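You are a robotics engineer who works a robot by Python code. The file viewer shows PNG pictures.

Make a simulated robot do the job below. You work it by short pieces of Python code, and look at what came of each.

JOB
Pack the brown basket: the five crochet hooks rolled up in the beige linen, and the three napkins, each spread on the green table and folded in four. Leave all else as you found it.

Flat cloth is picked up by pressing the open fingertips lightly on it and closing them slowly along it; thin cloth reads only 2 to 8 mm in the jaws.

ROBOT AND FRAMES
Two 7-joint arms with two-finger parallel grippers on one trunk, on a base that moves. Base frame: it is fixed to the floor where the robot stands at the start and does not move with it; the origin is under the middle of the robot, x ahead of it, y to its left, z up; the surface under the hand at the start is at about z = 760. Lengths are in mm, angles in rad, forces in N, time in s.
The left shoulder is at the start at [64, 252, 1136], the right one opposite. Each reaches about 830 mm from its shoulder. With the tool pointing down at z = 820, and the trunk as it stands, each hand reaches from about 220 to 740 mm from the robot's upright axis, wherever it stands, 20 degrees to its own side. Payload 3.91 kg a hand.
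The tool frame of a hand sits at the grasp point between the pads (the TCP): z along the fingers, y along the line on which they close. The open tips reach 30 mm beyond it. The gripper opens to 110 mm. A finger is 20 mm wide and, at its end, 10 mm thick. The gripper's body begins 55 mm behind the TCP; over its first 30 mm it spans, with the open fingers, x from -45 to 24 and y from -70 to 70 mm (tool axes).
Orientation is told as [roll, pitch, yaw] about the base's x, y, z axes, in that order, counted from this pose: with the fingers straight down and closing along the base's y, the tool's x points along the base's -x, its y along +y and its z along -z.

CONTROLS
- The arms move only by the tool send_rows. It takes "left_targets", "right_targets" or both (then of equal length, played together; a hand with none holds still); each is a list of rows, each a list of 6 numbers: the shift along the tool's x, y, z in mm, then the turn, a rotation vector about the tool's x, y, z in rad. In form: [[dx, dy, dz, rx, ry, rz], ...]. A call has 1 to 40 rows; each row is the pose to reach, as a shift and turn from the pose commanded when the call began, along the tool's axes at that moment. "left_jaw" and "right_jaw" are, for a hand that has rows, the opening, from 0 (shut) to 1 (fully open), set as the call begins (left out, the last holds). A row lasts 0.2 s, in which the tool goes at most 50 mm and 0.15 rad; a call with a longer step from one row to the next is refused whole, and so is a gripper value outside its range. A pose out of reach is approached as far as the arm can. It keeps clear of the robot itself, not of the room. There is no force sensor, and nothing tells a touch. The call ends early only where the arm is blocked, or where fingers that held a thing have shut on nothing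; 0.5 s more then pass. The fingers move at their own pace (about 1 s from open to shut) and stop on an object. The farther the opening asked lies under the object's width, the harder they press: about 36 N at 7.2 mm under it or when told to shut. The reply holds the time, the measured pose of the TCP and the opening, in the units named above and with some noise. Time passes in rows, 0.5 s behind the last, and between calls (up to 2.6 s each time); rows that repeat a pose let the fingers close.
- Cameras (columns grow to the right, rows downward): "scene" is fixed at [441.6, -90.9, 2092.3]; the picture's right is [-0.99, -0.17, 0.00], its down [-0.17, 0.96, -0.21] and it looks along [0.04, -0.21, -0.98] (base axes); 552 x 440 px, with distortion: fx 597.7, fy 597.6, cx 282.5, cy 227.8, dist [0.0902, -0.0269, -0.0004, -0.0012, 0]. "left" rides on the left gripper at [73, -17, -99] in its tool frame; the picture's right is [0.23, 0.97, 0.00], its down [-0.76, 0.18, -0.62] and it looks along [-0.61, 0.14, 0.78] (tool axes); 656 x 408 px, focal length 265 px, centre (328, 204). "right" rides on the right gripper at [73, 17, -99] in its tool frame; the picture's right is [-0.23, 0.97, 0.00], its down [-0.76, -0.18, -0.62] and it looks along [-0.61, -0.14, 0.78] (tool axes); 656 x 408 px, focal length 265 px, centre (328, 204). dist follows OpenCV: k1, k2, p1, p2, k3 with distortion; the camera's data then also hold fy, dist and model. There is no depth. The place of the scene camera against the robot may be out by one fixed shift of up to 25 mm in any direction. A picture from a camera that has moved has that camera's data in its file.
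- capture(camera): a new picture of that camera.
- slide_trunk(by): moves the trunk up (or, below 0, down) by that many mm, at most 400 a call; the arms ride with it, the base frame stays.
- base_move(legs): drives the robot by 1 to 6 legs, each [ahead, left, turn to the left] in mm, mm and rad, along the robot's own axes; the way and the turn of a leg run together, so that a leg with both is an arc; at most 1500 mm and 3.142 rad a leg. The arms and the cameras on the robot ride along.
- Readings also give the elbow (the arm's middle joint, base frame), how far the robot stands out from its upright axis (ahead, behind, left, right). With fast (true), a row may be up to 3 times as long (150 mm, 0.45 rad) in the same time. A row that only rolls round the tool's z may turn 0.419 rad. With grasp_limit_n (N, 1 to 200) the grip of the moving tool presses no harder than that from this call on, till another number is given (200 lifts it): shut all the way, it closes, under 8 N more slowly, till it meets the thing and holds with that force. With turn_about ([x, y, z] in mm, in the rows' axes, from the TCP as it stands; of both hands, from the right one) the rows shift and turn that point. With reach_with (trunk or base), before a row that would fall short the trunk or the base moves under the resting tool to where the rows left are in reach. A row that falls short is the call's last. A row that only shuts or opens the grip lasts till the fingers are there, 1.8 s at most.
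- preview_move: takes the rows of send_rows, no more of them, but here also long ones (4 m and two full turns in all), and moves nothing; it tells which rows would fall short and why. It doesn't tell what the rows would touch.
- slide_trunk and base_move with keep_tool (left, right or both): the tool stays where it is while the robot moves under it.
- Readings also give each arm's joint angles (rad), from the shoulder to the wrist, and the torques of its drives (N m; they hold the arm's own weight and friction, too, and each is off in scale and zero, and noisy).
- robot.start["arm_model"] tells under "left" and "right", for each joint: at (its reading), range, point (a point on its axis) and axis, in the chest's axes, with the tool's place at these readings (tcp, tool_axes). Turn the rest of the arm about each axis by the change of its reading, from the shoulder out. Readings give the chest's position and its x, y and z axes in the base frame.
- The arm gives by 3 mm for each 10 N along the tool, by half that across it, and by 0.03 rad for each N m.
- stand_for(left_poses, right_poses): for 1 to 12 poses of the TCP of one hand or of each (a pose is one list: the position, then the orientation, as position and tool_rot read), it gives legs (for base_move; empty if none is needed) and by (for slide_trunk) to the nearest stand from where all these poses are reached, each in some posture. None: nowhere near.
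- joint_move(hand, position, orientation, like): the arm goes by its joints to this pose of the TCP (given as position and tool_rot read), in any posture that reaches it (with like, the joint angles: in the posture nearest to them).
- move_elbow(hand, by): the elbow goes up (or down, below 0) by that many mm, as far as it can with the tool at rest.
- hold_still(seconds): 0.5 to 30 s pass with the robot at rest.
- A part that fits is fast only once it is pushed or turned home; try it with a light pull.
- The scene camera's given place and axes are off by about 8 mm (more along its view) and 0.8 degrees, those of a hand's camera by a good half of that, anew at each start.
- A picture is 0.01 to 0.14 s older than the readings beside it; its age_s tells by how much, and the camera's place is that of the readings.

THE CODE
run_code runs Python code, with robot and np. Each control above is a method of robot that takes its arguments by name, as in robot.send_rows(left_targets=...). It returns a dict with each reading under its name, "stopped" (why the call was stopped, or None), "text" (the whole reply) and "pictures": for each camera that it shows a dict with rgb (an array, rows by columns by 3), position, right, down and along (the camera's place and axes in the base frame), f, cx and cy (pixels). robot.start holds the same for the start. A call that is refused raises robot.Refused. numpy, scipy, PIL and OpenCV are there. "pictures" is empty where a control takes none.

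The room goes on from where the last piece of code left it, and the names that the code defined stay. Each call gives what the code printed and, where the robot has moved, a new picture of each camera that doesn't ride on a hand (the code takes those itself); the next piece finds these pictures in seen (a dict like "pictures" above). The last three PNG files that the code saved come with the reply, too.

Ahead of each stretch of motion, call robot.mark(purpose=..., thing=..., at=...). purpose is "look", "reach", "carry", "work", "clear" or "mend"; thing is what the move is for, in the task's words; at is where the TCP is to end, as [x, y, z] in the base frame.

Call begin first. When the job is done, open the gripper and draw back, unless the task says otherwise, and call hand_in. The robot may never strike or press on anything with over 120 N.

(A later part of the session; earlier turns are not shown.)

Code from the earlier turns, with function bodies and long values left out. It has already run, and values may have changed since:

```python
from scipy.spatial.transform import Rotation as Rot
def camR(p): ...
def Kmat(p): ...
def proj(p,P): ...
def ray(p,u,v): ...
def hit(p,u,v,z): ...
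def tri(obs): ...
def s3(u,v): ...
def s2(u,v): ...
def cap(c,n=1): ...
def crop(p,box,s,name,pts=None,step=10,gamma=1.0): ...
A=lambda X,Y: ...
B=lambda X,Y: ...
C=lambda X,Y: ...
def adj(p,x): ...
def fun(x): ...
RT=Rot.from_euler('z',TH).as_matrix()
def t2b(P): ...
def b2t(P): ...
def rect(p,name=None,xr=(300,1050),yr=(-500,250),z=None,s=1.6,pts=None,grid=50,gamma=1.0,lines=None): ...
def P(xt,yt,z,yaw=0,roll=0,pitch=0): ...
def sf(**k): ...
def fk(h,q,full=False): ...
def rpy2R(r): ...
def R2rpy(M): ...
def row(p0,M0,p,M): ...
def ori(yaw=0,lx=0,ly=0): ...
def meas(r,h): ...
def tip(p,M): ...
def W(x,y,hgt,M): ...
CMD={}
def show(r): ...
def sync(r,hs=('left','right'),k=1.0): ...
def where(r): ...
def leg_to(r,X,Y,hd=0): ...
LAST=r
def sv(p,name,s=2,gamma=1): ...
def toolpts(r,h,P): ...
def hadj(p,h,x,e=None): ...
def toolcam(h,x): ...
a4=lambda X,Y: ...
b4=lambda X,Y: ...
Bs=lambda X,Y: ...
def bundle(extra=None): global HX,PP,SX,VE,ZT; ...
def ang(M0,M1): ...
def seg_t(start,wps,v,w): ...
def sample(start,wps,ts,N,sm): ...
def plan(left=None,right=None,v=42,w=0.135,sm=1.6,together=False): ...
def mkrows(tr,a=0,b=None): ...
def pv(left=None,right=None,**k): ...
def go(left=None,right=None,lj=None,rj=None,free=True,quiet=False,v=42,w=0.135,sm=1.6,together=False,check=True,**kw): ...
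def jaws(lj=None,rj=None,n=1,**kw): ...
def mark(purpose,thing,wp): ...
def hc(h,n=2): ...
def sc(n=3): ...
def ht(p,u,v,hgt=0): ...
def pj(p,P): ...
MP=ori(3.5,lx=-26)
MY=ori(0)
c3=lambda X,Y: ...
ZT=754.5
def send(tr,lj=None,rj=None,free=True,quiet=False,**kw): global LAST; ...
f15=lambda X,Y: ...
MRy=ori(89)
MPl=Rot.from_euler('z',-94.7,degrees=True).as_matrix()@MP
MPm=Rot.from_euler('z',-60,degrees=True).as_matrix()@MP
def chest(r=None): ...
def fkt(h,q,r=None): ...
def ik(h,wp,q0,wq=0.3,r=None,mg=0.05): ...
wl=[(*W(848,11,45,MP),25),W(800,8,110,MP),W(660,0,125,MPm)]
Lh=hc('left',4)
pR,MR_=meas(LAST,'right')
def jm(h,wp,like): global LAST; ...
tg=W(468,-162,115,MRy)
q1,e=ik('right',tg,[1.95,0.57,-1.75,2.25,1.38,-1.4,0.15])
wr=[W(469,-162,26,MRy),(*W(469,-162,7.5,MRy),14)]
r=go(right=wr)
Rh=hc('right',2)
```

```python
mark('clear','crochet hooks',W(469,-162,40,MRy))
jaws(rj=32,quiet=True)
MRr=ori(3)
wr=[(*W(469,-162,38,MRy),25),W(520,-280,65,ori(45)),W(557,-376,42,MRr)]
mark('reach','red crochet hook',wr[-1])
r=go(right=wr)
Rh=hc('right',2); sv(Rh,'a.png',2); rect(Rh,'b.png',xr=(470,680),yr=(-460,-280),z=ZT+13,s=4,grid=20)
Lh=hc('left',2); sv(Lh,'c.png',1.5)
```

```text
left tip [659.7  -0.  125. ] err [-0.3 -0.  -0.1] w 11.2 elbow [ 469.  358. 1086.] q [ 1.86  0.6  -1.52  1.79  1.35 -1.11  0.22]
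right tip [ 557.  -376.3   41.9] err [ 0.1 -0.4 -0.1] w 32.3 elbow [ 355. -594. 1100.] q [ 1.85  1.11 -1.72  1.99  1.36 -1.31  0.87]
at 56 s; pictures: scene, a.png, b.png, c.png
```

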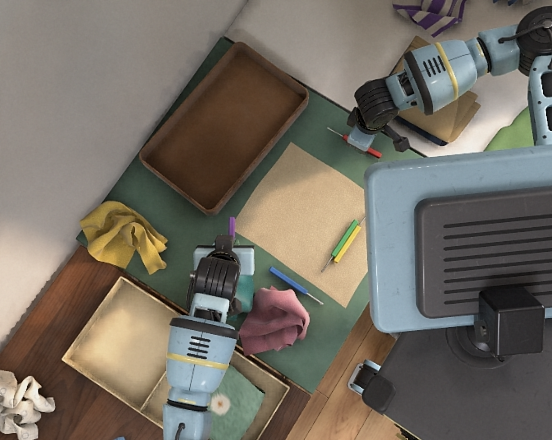

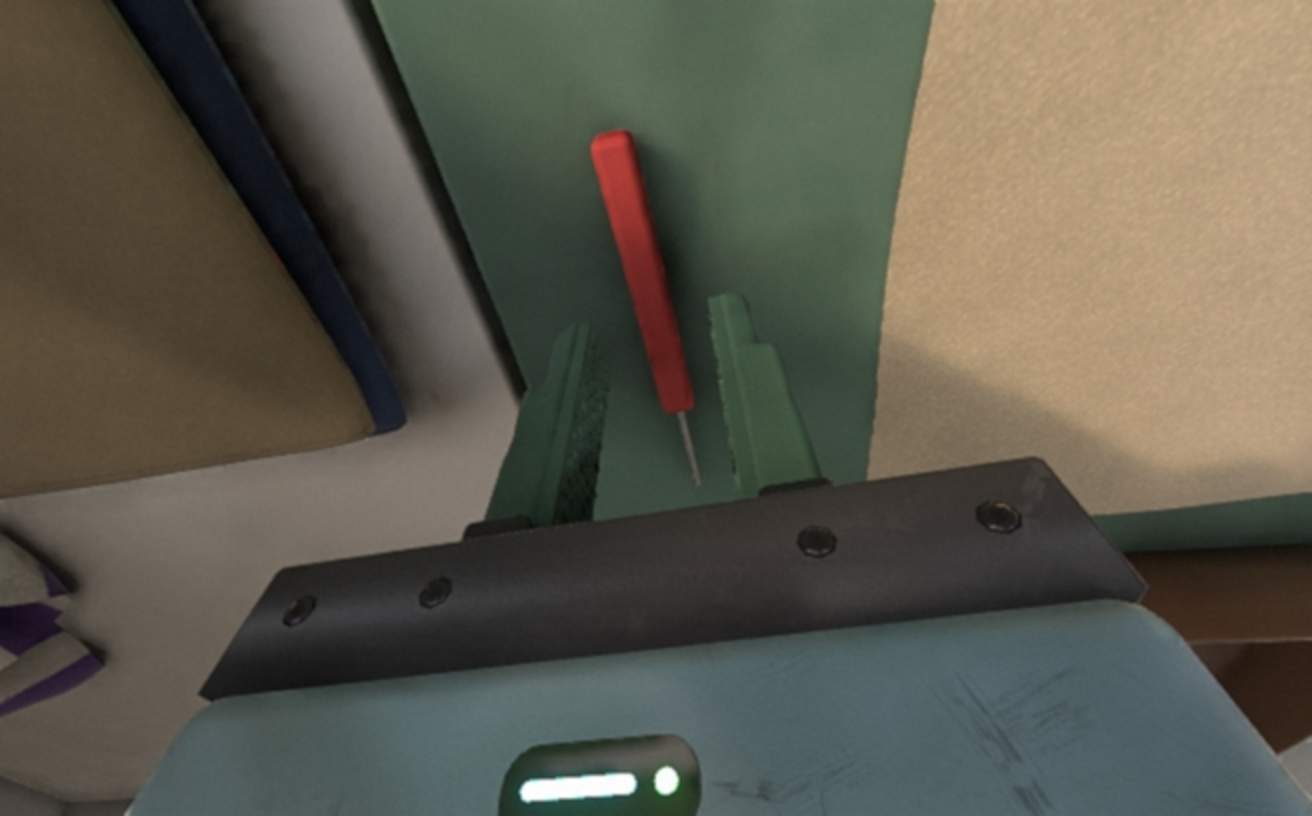

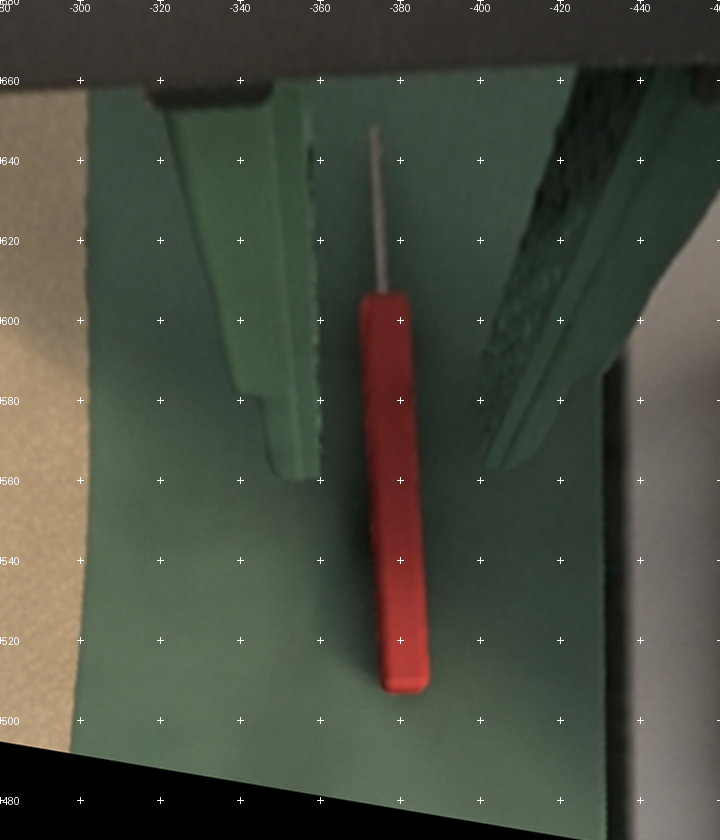

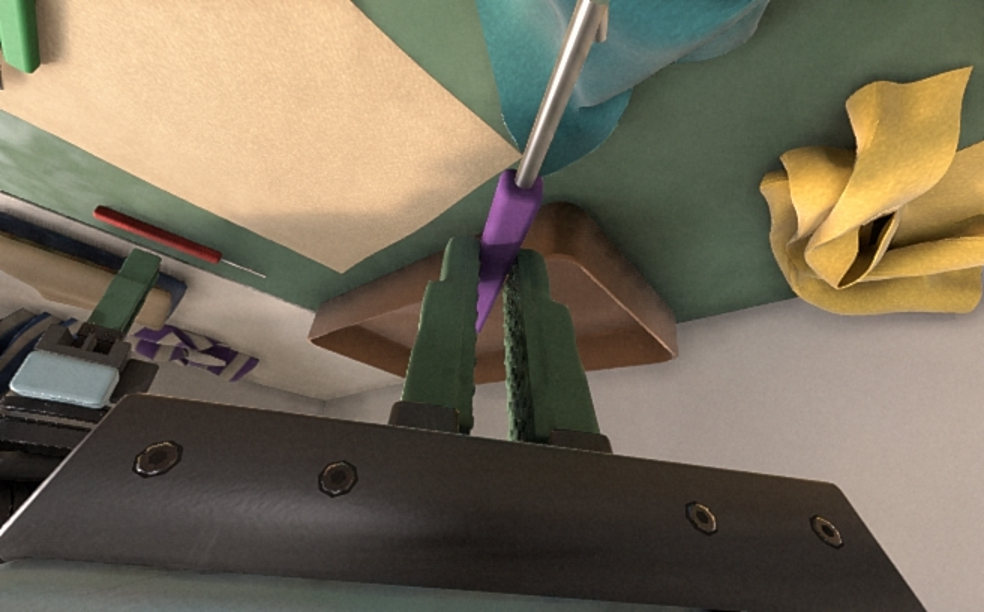

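```python
wr=[(*W(558,-378.5,8,MRr),20)]
r=go(right=wr); r=jaws(rj=0,grasp_limit_n=12)
Rh=hc('right',2); sv(Rh,'c.png',1.5); Lh=hc('left',3); crop(Lh,(0,110,220,260),6,'b.png')
```

```text
left tip [659.5   0.1 125.4] err [-0.5  0.1  0.3] w 11.2 elbow [ 469.  358. 1086.] q [ 1.86  0.6  -1.52  1.79  1.35 -1.11  0.22]
right tip [ 557.7 -378.9    7.4] err [-0.2 -0.4 -0.6] w 32.3 elbow [ 358. -591. 1086.] q [ 1.78  1.09 -1.74  1.94  1.31 -1.25  0.86]
left tip [659.6   0.2 125.4] err [-0.4  0.3  0.3] w 11.2 elbow [ 469.  358. 1086.] q [ 1.86  0.6  -1.52  1.79  1.35 -1.11  0.22]
right tip [ 558.5 -378.7    7.5] err [ 0.5 -0.3 -0.5] w 11.3 elbow [ 359. -590. 1086.] q [ 1.78  1.08 -1.74  1.94  1.31 -1.25  0.86]
at 59 s; pictures: scene, c.png, b.png
```

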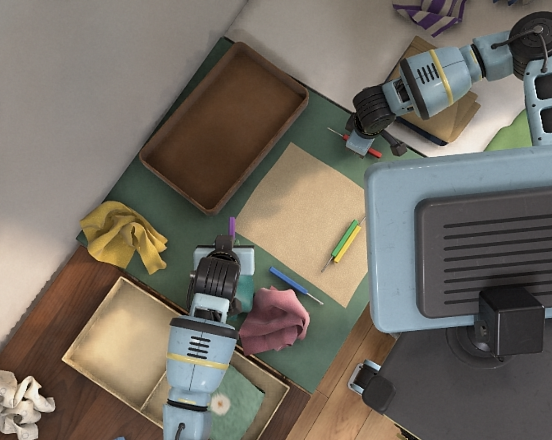

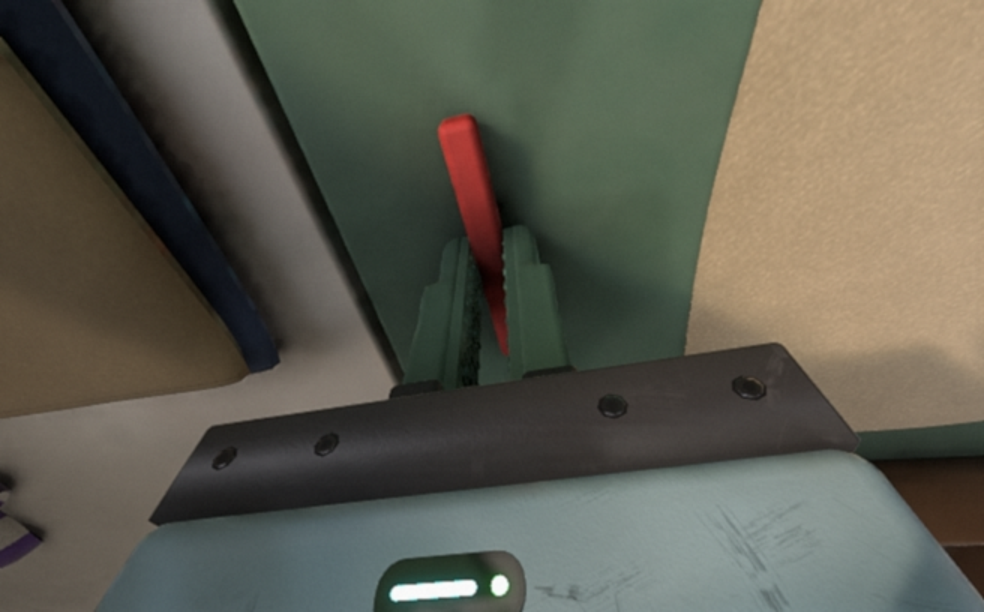

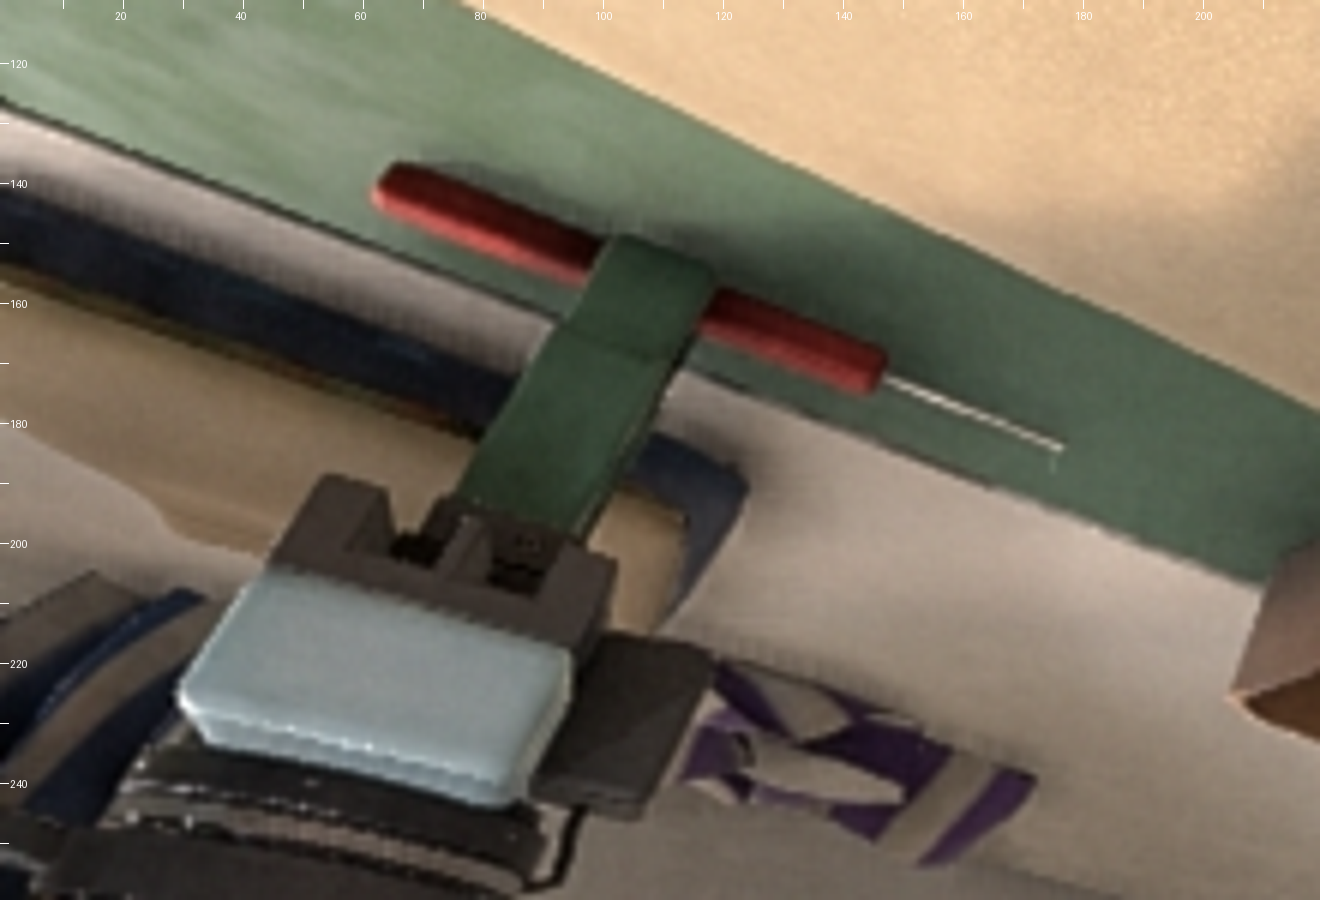

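```python
wr=[(*W(556,-376,40,MRr),28),W(520,-270,55,ori(50)),W(487.5,-165,30,MRy)]
mark('carry','red crochet hook',W(487.5,-165,18,MRy))
r=go(right=wr)
Rh=hc('right',3); sv(Rh,'a.png',2); rect(Rh,'b.png',xr=(420,540),yr=(-270,-70),z=ZT+15,s=5,grid=10)
Lh=hc('left',3); sv(Lh,'c.png',1.5)
```

```text
left tip [659.7   0.3 125.3] err [-0.3  0.3  0.2] w 11.2 elbow [ 469.  358. 1086.] q [ 1.86  0.6  -1.52  1.79  1.35 -1.11  0.22]
right tip [ 487.8 -165.1   29.4] err [ 0.3 -0.2 -0.6] w 11.2 elbow [ 473. -465. 1078.] q [ 1.86  0.57 -1.83  2.13  1.25 -1.36  0.06]
at 62 s; pictures: scene, a.png, b.png, c.png
```

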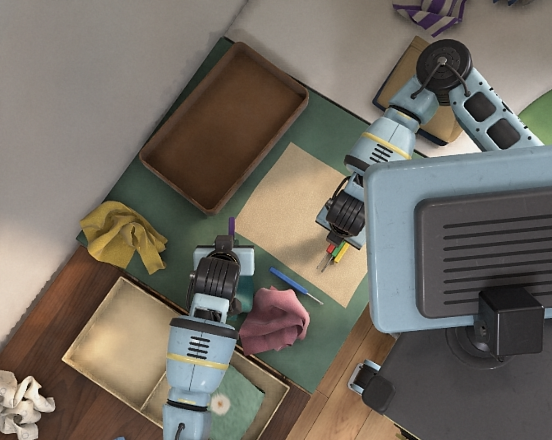

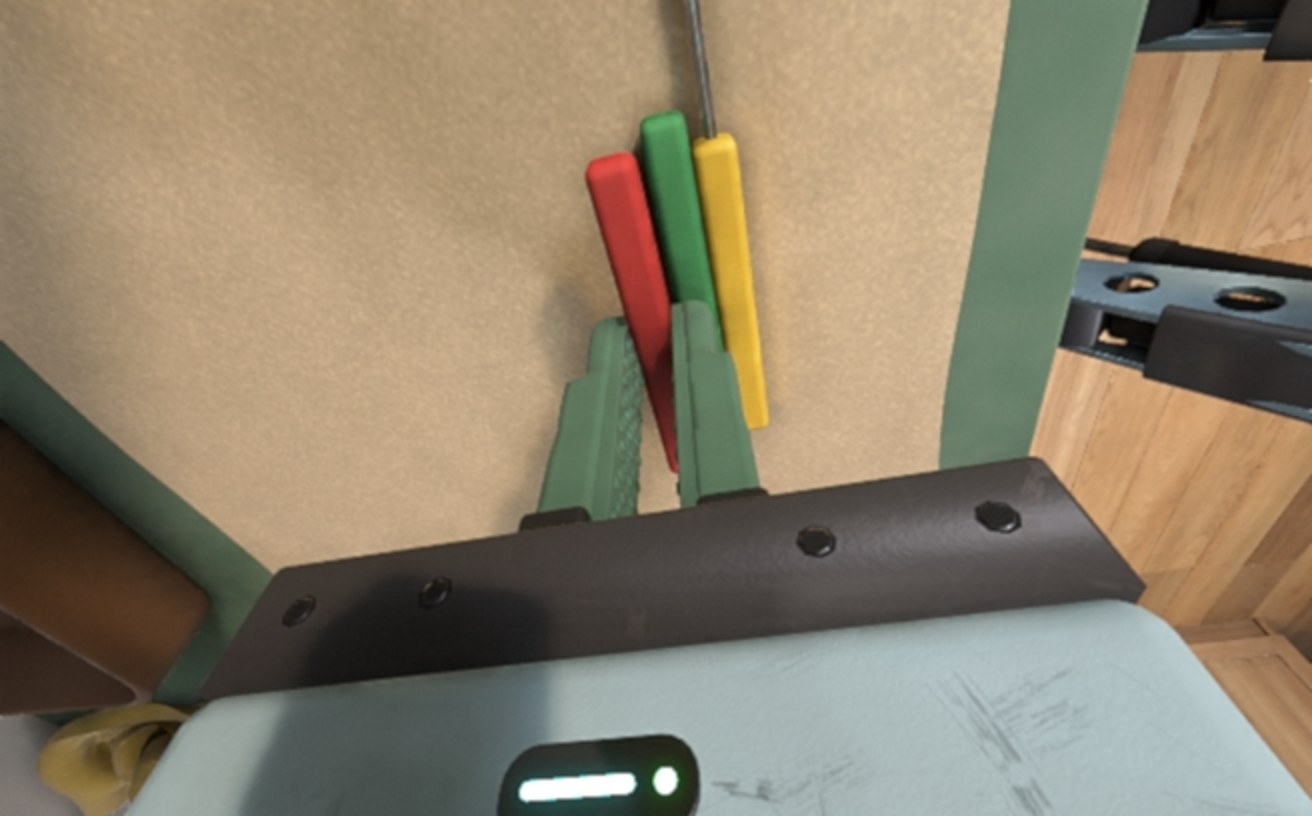

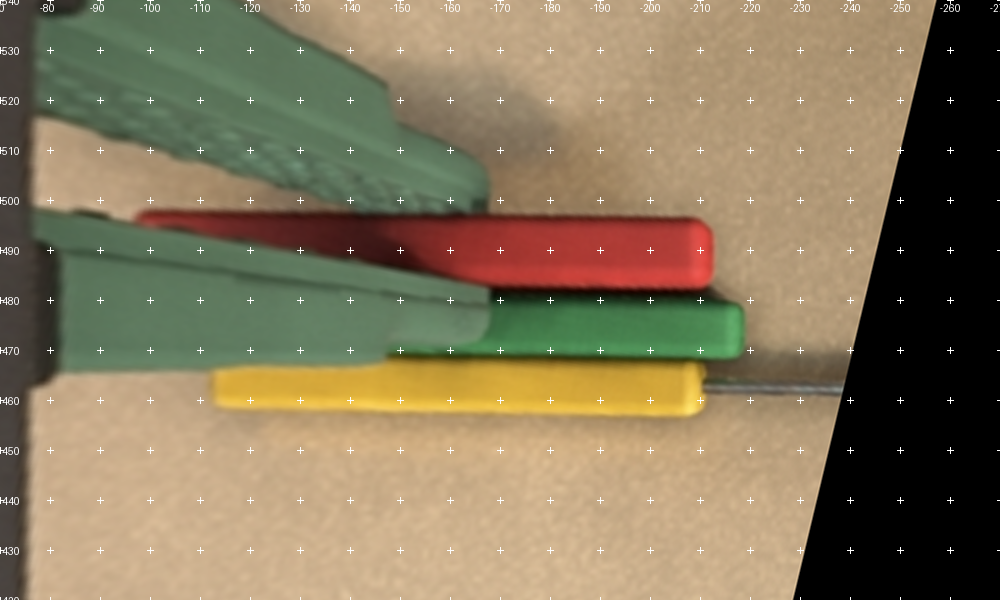

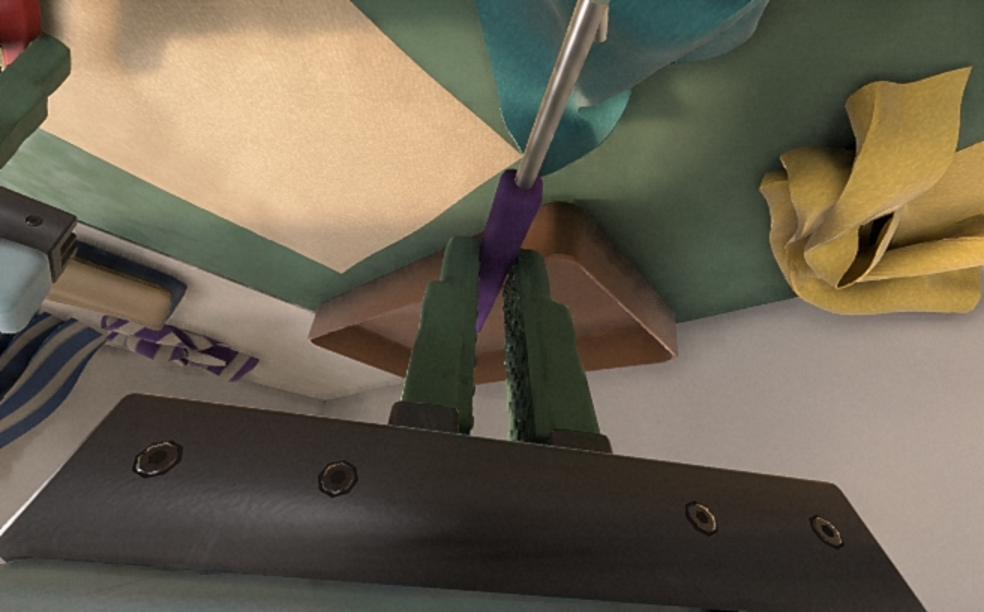

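```python
r=go(right=[(*W(487.2,-165,16,MRy),12)])
mark('clear','red crochet hook',W(450,-330,100,MRy))
jaws(rj=19,quiet=True)
wr=[(*W(487,-165,45,MRy),25),W(460,-340,95,MRy)]
wl=[W(620,0,118,Rot.from_euler('z',-70,degrees=True).as_matrix()@MP),W(510,-80,85,MPl),W(469,-158,40,MPl)]
mark('carry','purple crochet hook',wl[-1])
r=go(left=wl,right=wr)
Lh=hc('left',3); sv(Lh,'a.png',2); rect(Lh,'b.png',xr=(420,540),yr=(-270,-70),z=ZT+14,s=5,grid=10)
Rh=hc('right',3); sv(Rh,'c.png',2)
```

```text
left tip [659.5   0.2 125.4] err [-0.5  0.2  0.3] w 11.2 elbow [ 469.  358. 1086.] q [ 1.86  0.6  -1.52  1.79  1.35 -1.11  0.22]
right tip [ 487.4 -165.    16.8] err [ 0.2 -0.1  0.8] w 11.2 elbow [ 472. -464. 1070.] q [ 1.84  0.57 -1.84  2.12  1.22 -1.34  0.06]
left tip [ 468.6 -157.6   40.2] err [-0.4  0.4  0.1] w 11.2 elbow [ 491.  246. 1019.] q [ 1.69  0.24 -1.67  1.93  1.16 -1.07  0.13]
right tip [ 460.1 -340.1   95.9] err [-0.  -0.2  0.9] w 19.2 elbow [ 323. -613. 1125.] q [ 2.02  1.23 -1.8   2.41  1.38 -1.4  -0.35]
at 66 s; pictures: scene, a.png, b.png, c.png
```

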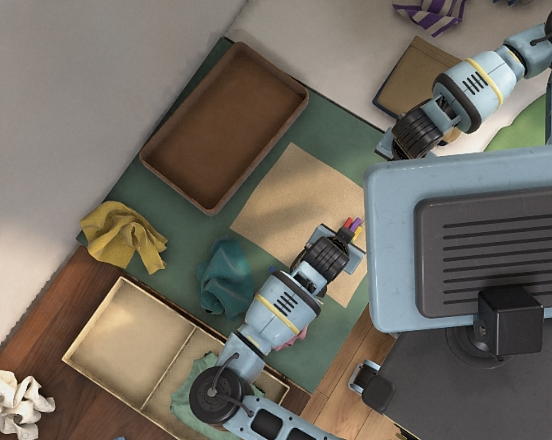

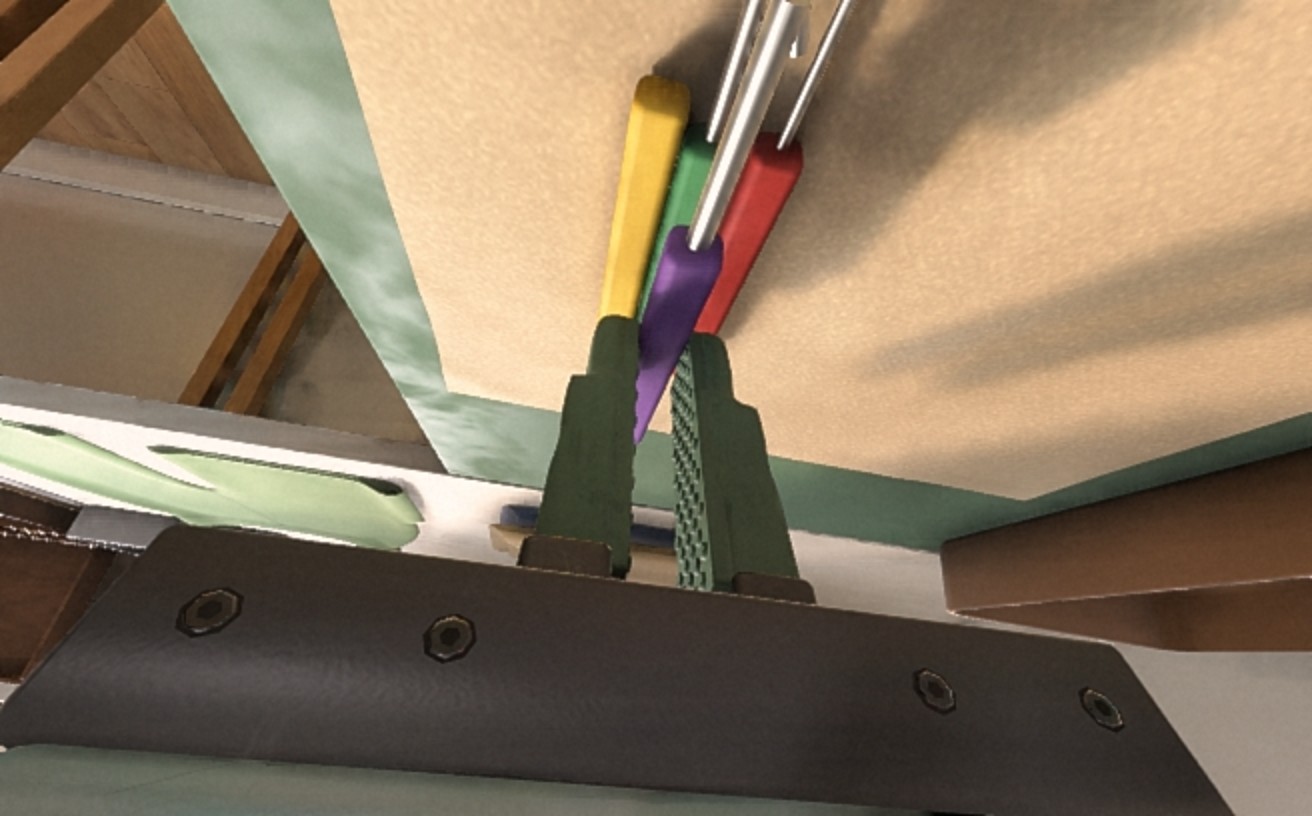

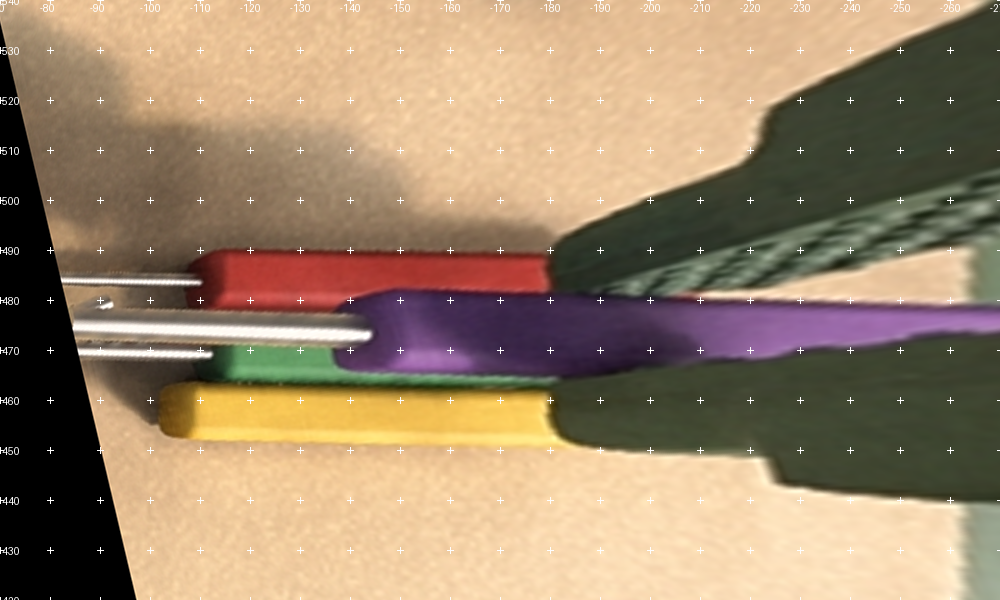

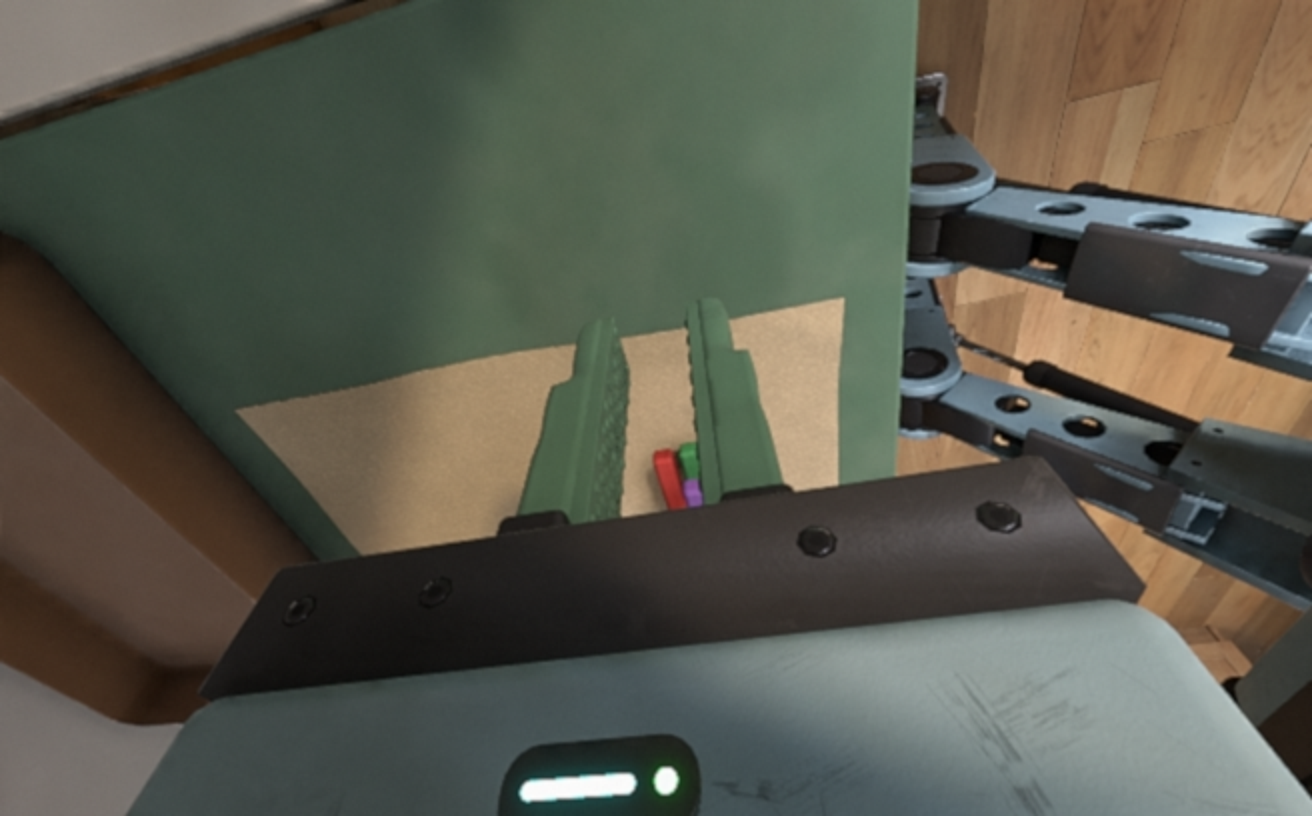

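```python
r=go(left=[W(463.5,-153,30,MPl),(*W(463.3,-153,19.5,MPl),10)])
mark('clear','purple crochet hook',W(464,-150,50,MPl))
jaws(lj=19,quiet=True)
MB=ori(-0.5)
wl=[(*W(464,-148,52,MPl),25),W(520,-70,75,ori(-45,ly=10)),W(548,-14,48,MB)]
mark('reach','blue crochet hook',wl[-1])
r=go(left=wl,lj=24)
Lh=hc('left',3); sv(Lh,'a.png',2); rect(Lh,'b.png',xr=(440,640),yr=(-100,80),z=ZT+13,s=4,grid=20)
Rh=hc('right',3); crop(Rh,(250,140,450,270),5,'c.png')
```

```text
left tip [ 463.2 -152.9   20.4] err [-0.2  0.2  0.8] w 11.2 elbow [ 487.  249. 1011.] q [ 1.67  0.25 -1.71  1.92  1.11 -1.03  0.14]
right tip [ 459.8 -339.9   95.6] err [-0.2 -0.1  0.6] w 19.2 elbow [ 323. -612. 1125.] q [ 2.02  1.23 -1.8   2.41  1.38 -1.4  -0.35]
left tip [547.8 -13.6  48.1] err [-0.2  0.5  0.1] w 24.2 elbow [ 489.  289. 1043.] q [ 1.74  0.38 -1.58  1.84  1.28 -1.53  1.47]
right tip [ 459.9 -339.9   95.5] err [-0.1 -0.   0.5] w 19.2 elbow [ 324. -612. 1126.] q [ 2.01  1.23 -1.8   2.41  1.37 -1.4  -0.35]
at 71 s; pictures: scene, a.png, b.png, c.png
```

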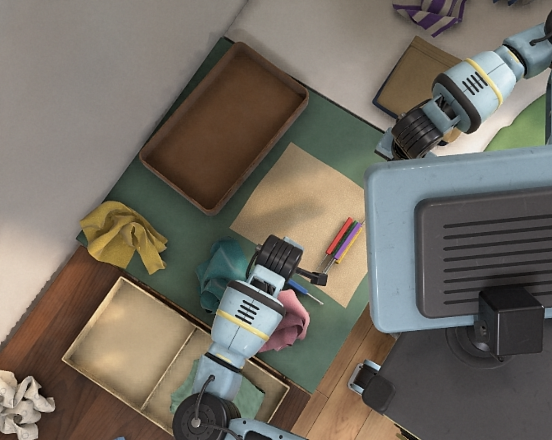

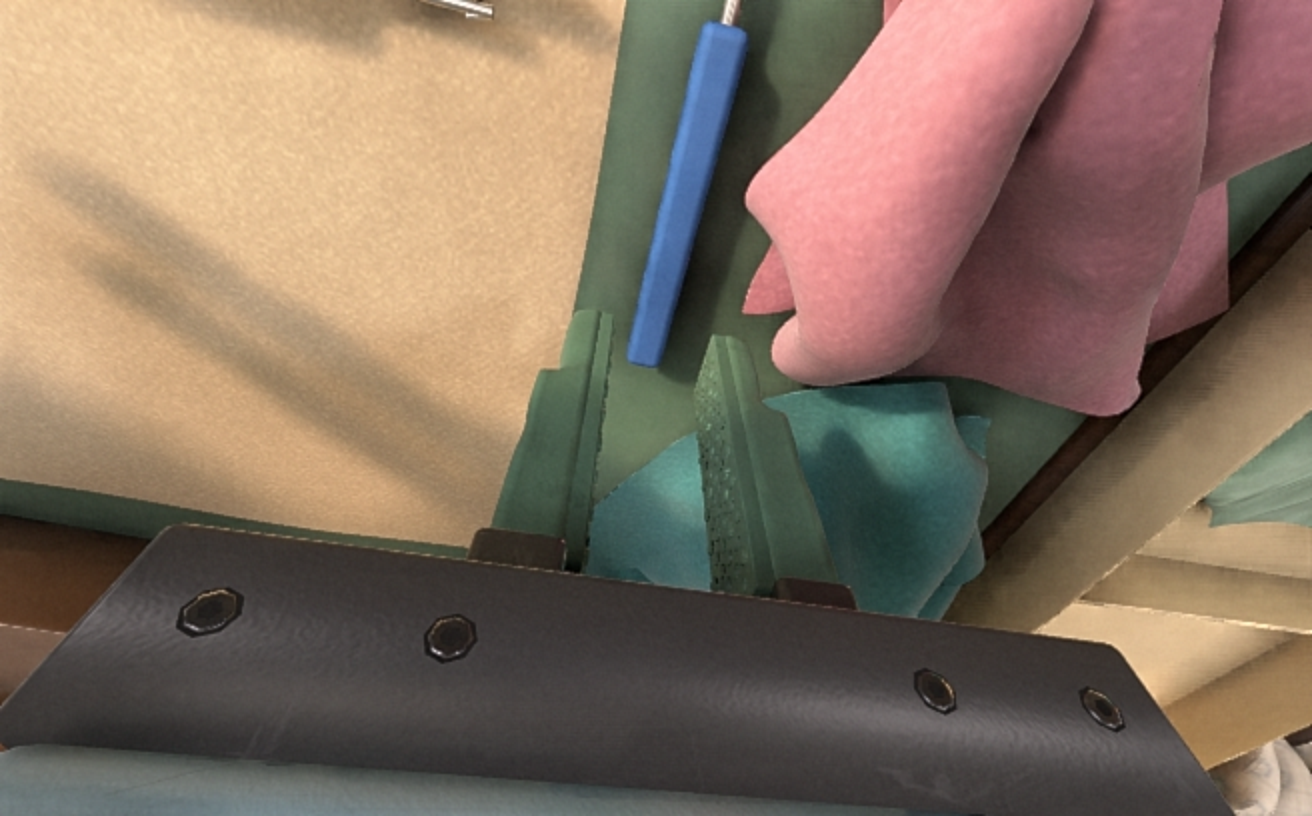

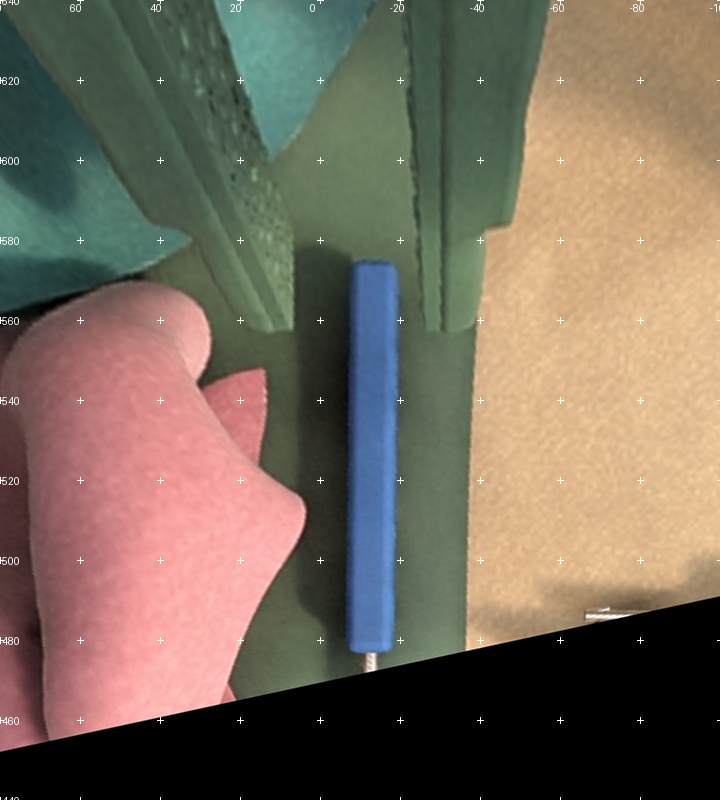

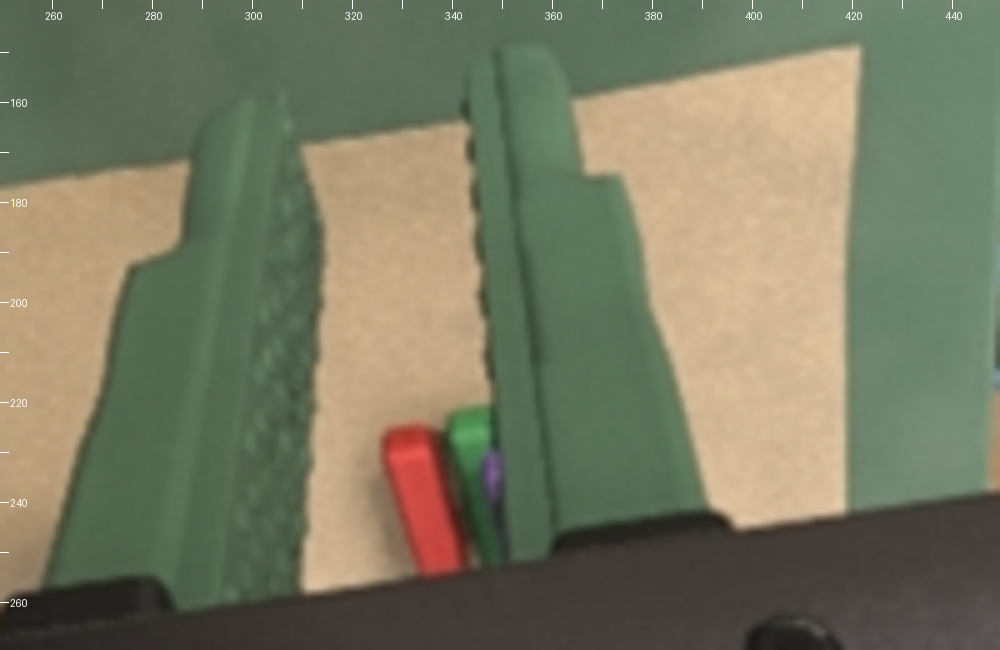

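```python
r=go(left=[(*W(540,-13.3,7,MB),22)],quiet=True); r=jaws(lj=0,grasp_limit_n=12)
MLy=ori(-91)
wl=[(*W(540,-20,50,MB),28),W(515,-100,66,ori(-45)),W(476.5,-174,42,MLy)]
mark('carry','blue crochet hook',W(476.5,-174,28,MLy))
r=go(left=wl)
Lh=hc('left',3); sv(Lh,'a.png',2); rect(Lh,'b.png',xr=(420,540),yr=(-270,-70),z=ZT+24,s=5,grid=10)
```

```text
left tip [539.9 -13.1   7.6] err [-0.2  0.3  0.6] w 11.3 elbow [ 483.  288. 1024.] q [ 1.69  0.37 -1.64  1.82  1.21 -1.46  1.47]
right tip [ 459.9 -340.    95.6] err [-0.1 -0.2  0.6] w 19.2 elbow [ 324. -612. 1125.] q [ 2.02  1.23 -1.8   2.41  1.38 -1.4  -0.35]
left tip [ 476.4 -174.    42.5] err [-0.1 -0.1  0.5] w 11.3 elbow [ 501.  130. 1056.] q [ 1.81 -0.1  -1.71  1.61  1.33 -1.47  0.16]
right tip [ 459.9 -340.    95.6] err [-0.1 -0.2  0.6] w 19.2 elbow [ 324. -612. 1125.] q [ 2.01  1.23 -1.8   2.41  1.38 -1.4  -0.35]
at 77 s; pictures: scene, a.png, b.png
```

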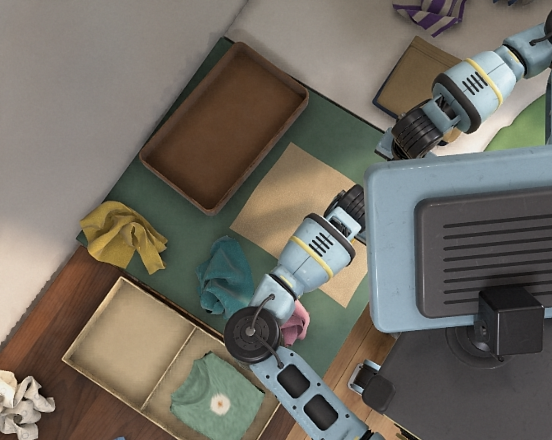

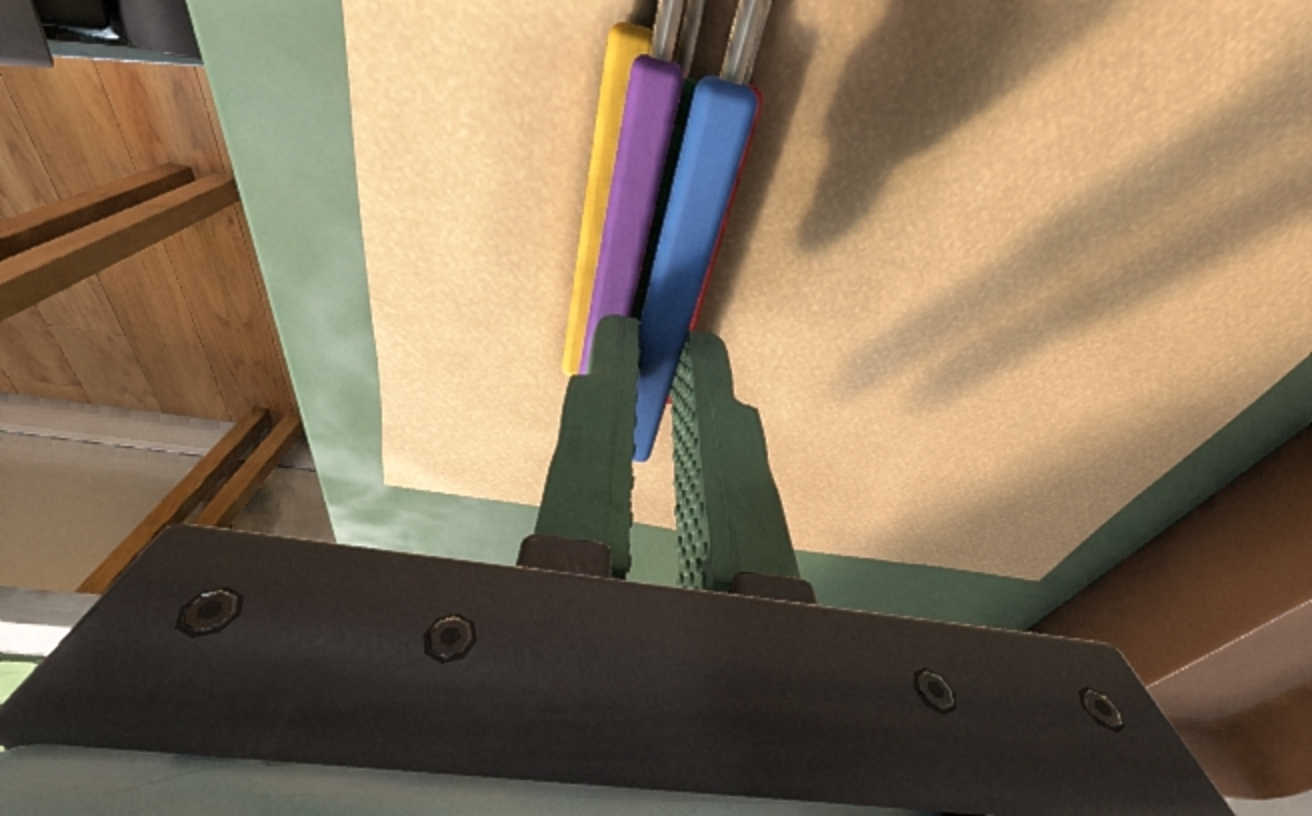

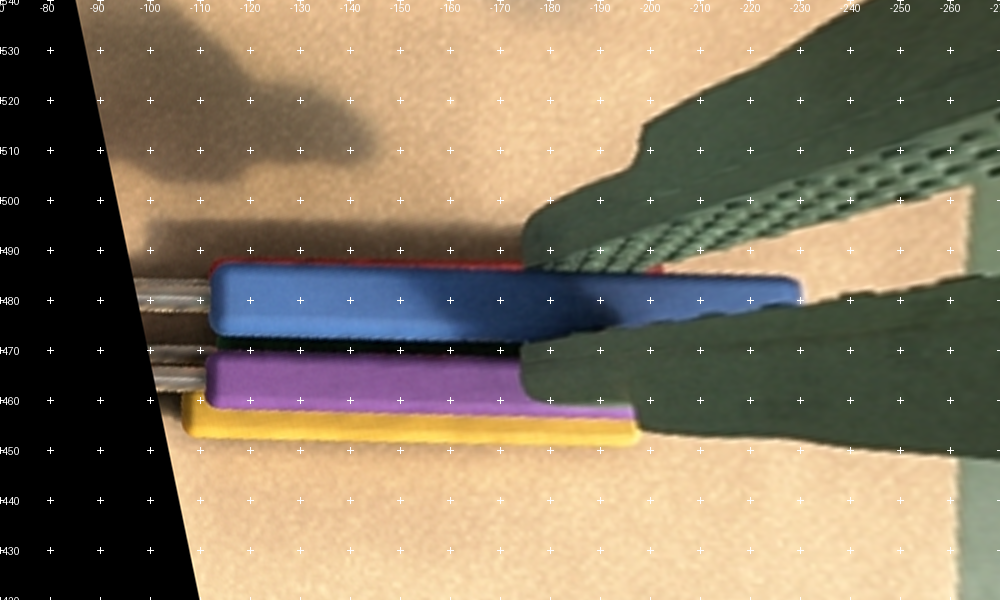

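```python
rect(Lh,'b.png',xr=(340,560),yr=(-320,-20),z=ZT+3,s=3.5,grid=20)
r=go(left=[(*W(476.2,-174,27,MLy),10)])
mark('clear','blue crochet hook',W(476,-174,50,MLy))
jaws(lj=19,quiet=True)
Lh=hc('left',2); sv(Lh,'a.png',1.5)
Rh=hc('right',2); rect(Rh,'c.png',xr=(340,560),yr=(-320,-20),z=ZT+3,s=3.5,grid=20)
```

```text
left tip [ 476.4 -173.6   27. ] err [0.2 0.4 0. ] w 11.3 elbow [ 498.  130. 1047.] q [ 1.78 -0.11 -1.74  1.6   1.31 -1.45  0.15]
right tip [ 459.9 -340.    95.5] err [-0.1 -0.2  0.5] w 19.2 elbow [ 324. -612. 1125.] q [ 2.01  1.23 -1.8   2.41  1.38 -1.4  -0.35]
at 78 s; pictures: scene, b.png, a.png, c.png
```

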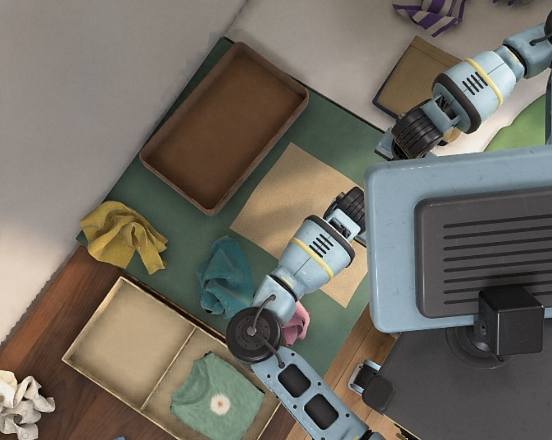

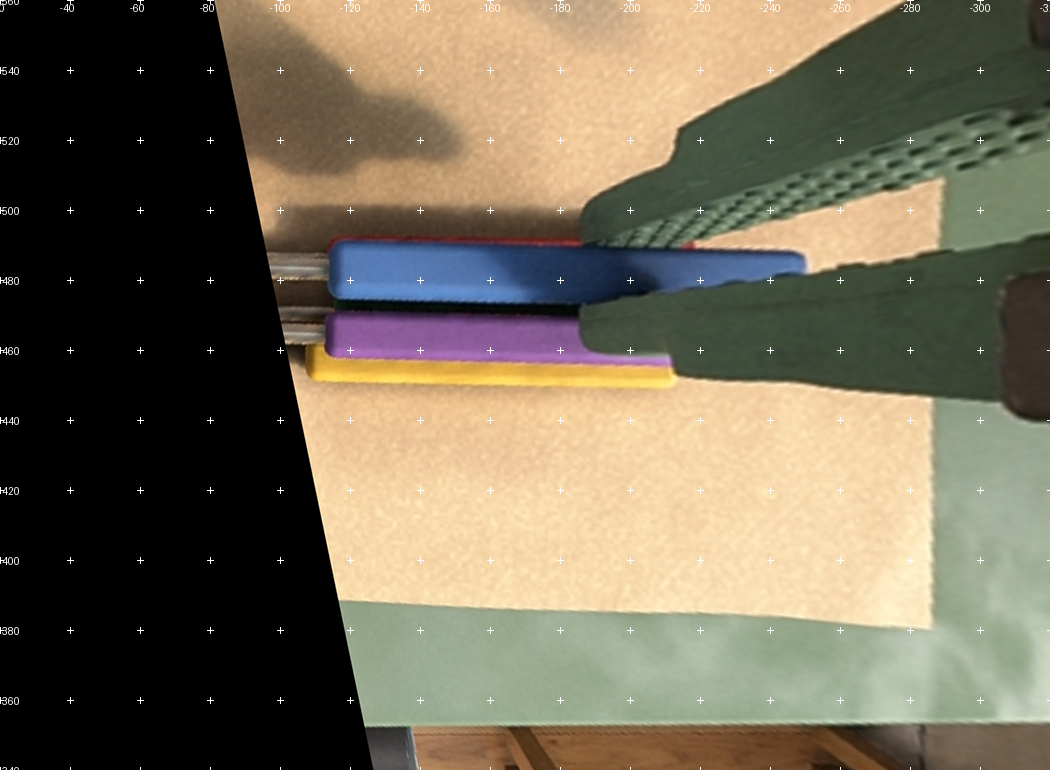

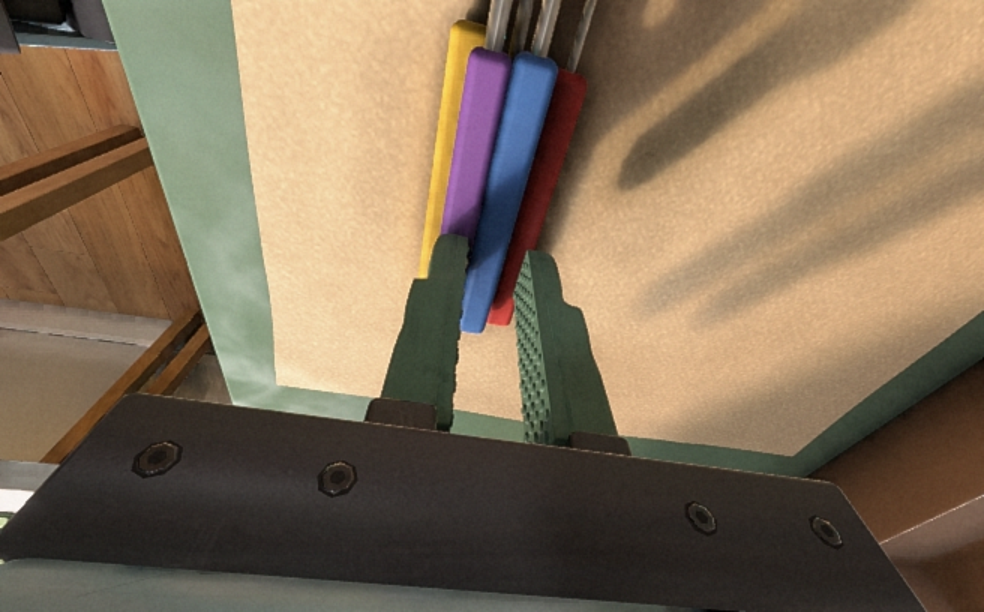

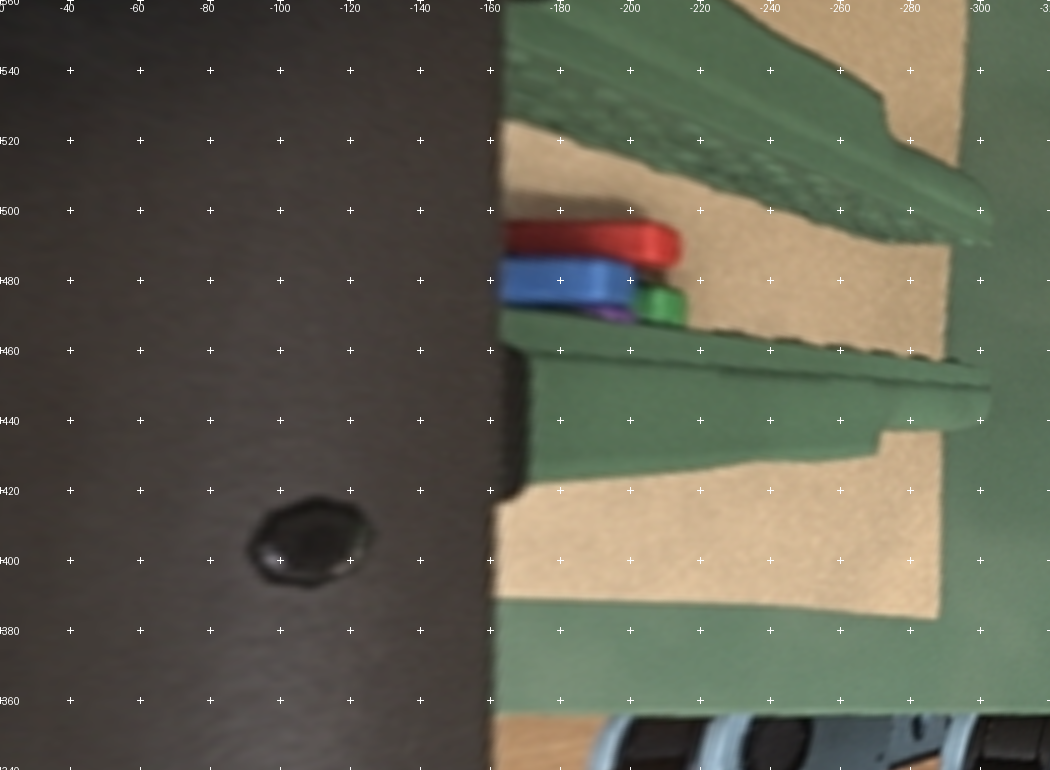

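```python
ML=ori(-91); MR=ori(89)
wl=[(*W(474,-170,55,MLy),25),W(420,-100,50,ML),W(408,-88,20,ML),(*W(408,-88,3,ML),12)]
wr=[W(430,-270,70,MR),W(410,-240,40,MR),W(408,-236,20,MR),(*W(408,-236,3,MR),12)]
mark('reach','beige linen',wl[-1])
r=go(left=wl,right=wr,lj=32,rj=32,together=True)
print(r['left_joint torques'],r['right_joint torques'])
def look(s=1.5,g=1):
    global Lh,Rh
    Lh=hc('left',2);Rh=hc('right',2)
    a=np.concatenate([Lh['rgb'][:330],Rh['rgb'][:330]],0); sv({'rgb':a},'a.png',s,g)
look(2)
```

```text
left tip [407.2 -87.5   5.3] err [-0.8  0.5  2.3] w 32.3 elbow [ 500.  203. 1031.] q [ 1.74  0.11 -1.84  2.01  1.18 -1.44  0.38]
right tip [ 408.1 -236.2    6.5] err [-0.  -0.1  3.5] w 32.2 elbow [ 419. -535. 1060.] q [ 1.77  0.82 -1.93  2.42  1.02 -1.36  0.14]
[10.39, -3.04, 3.8, 1.67, 0.13, 0.33, -0.16] [11.35, 0.53, 1.61, 2.33, -0.03, 0.19, -0.05]
at 80 s; pictures: scene, a.png
```

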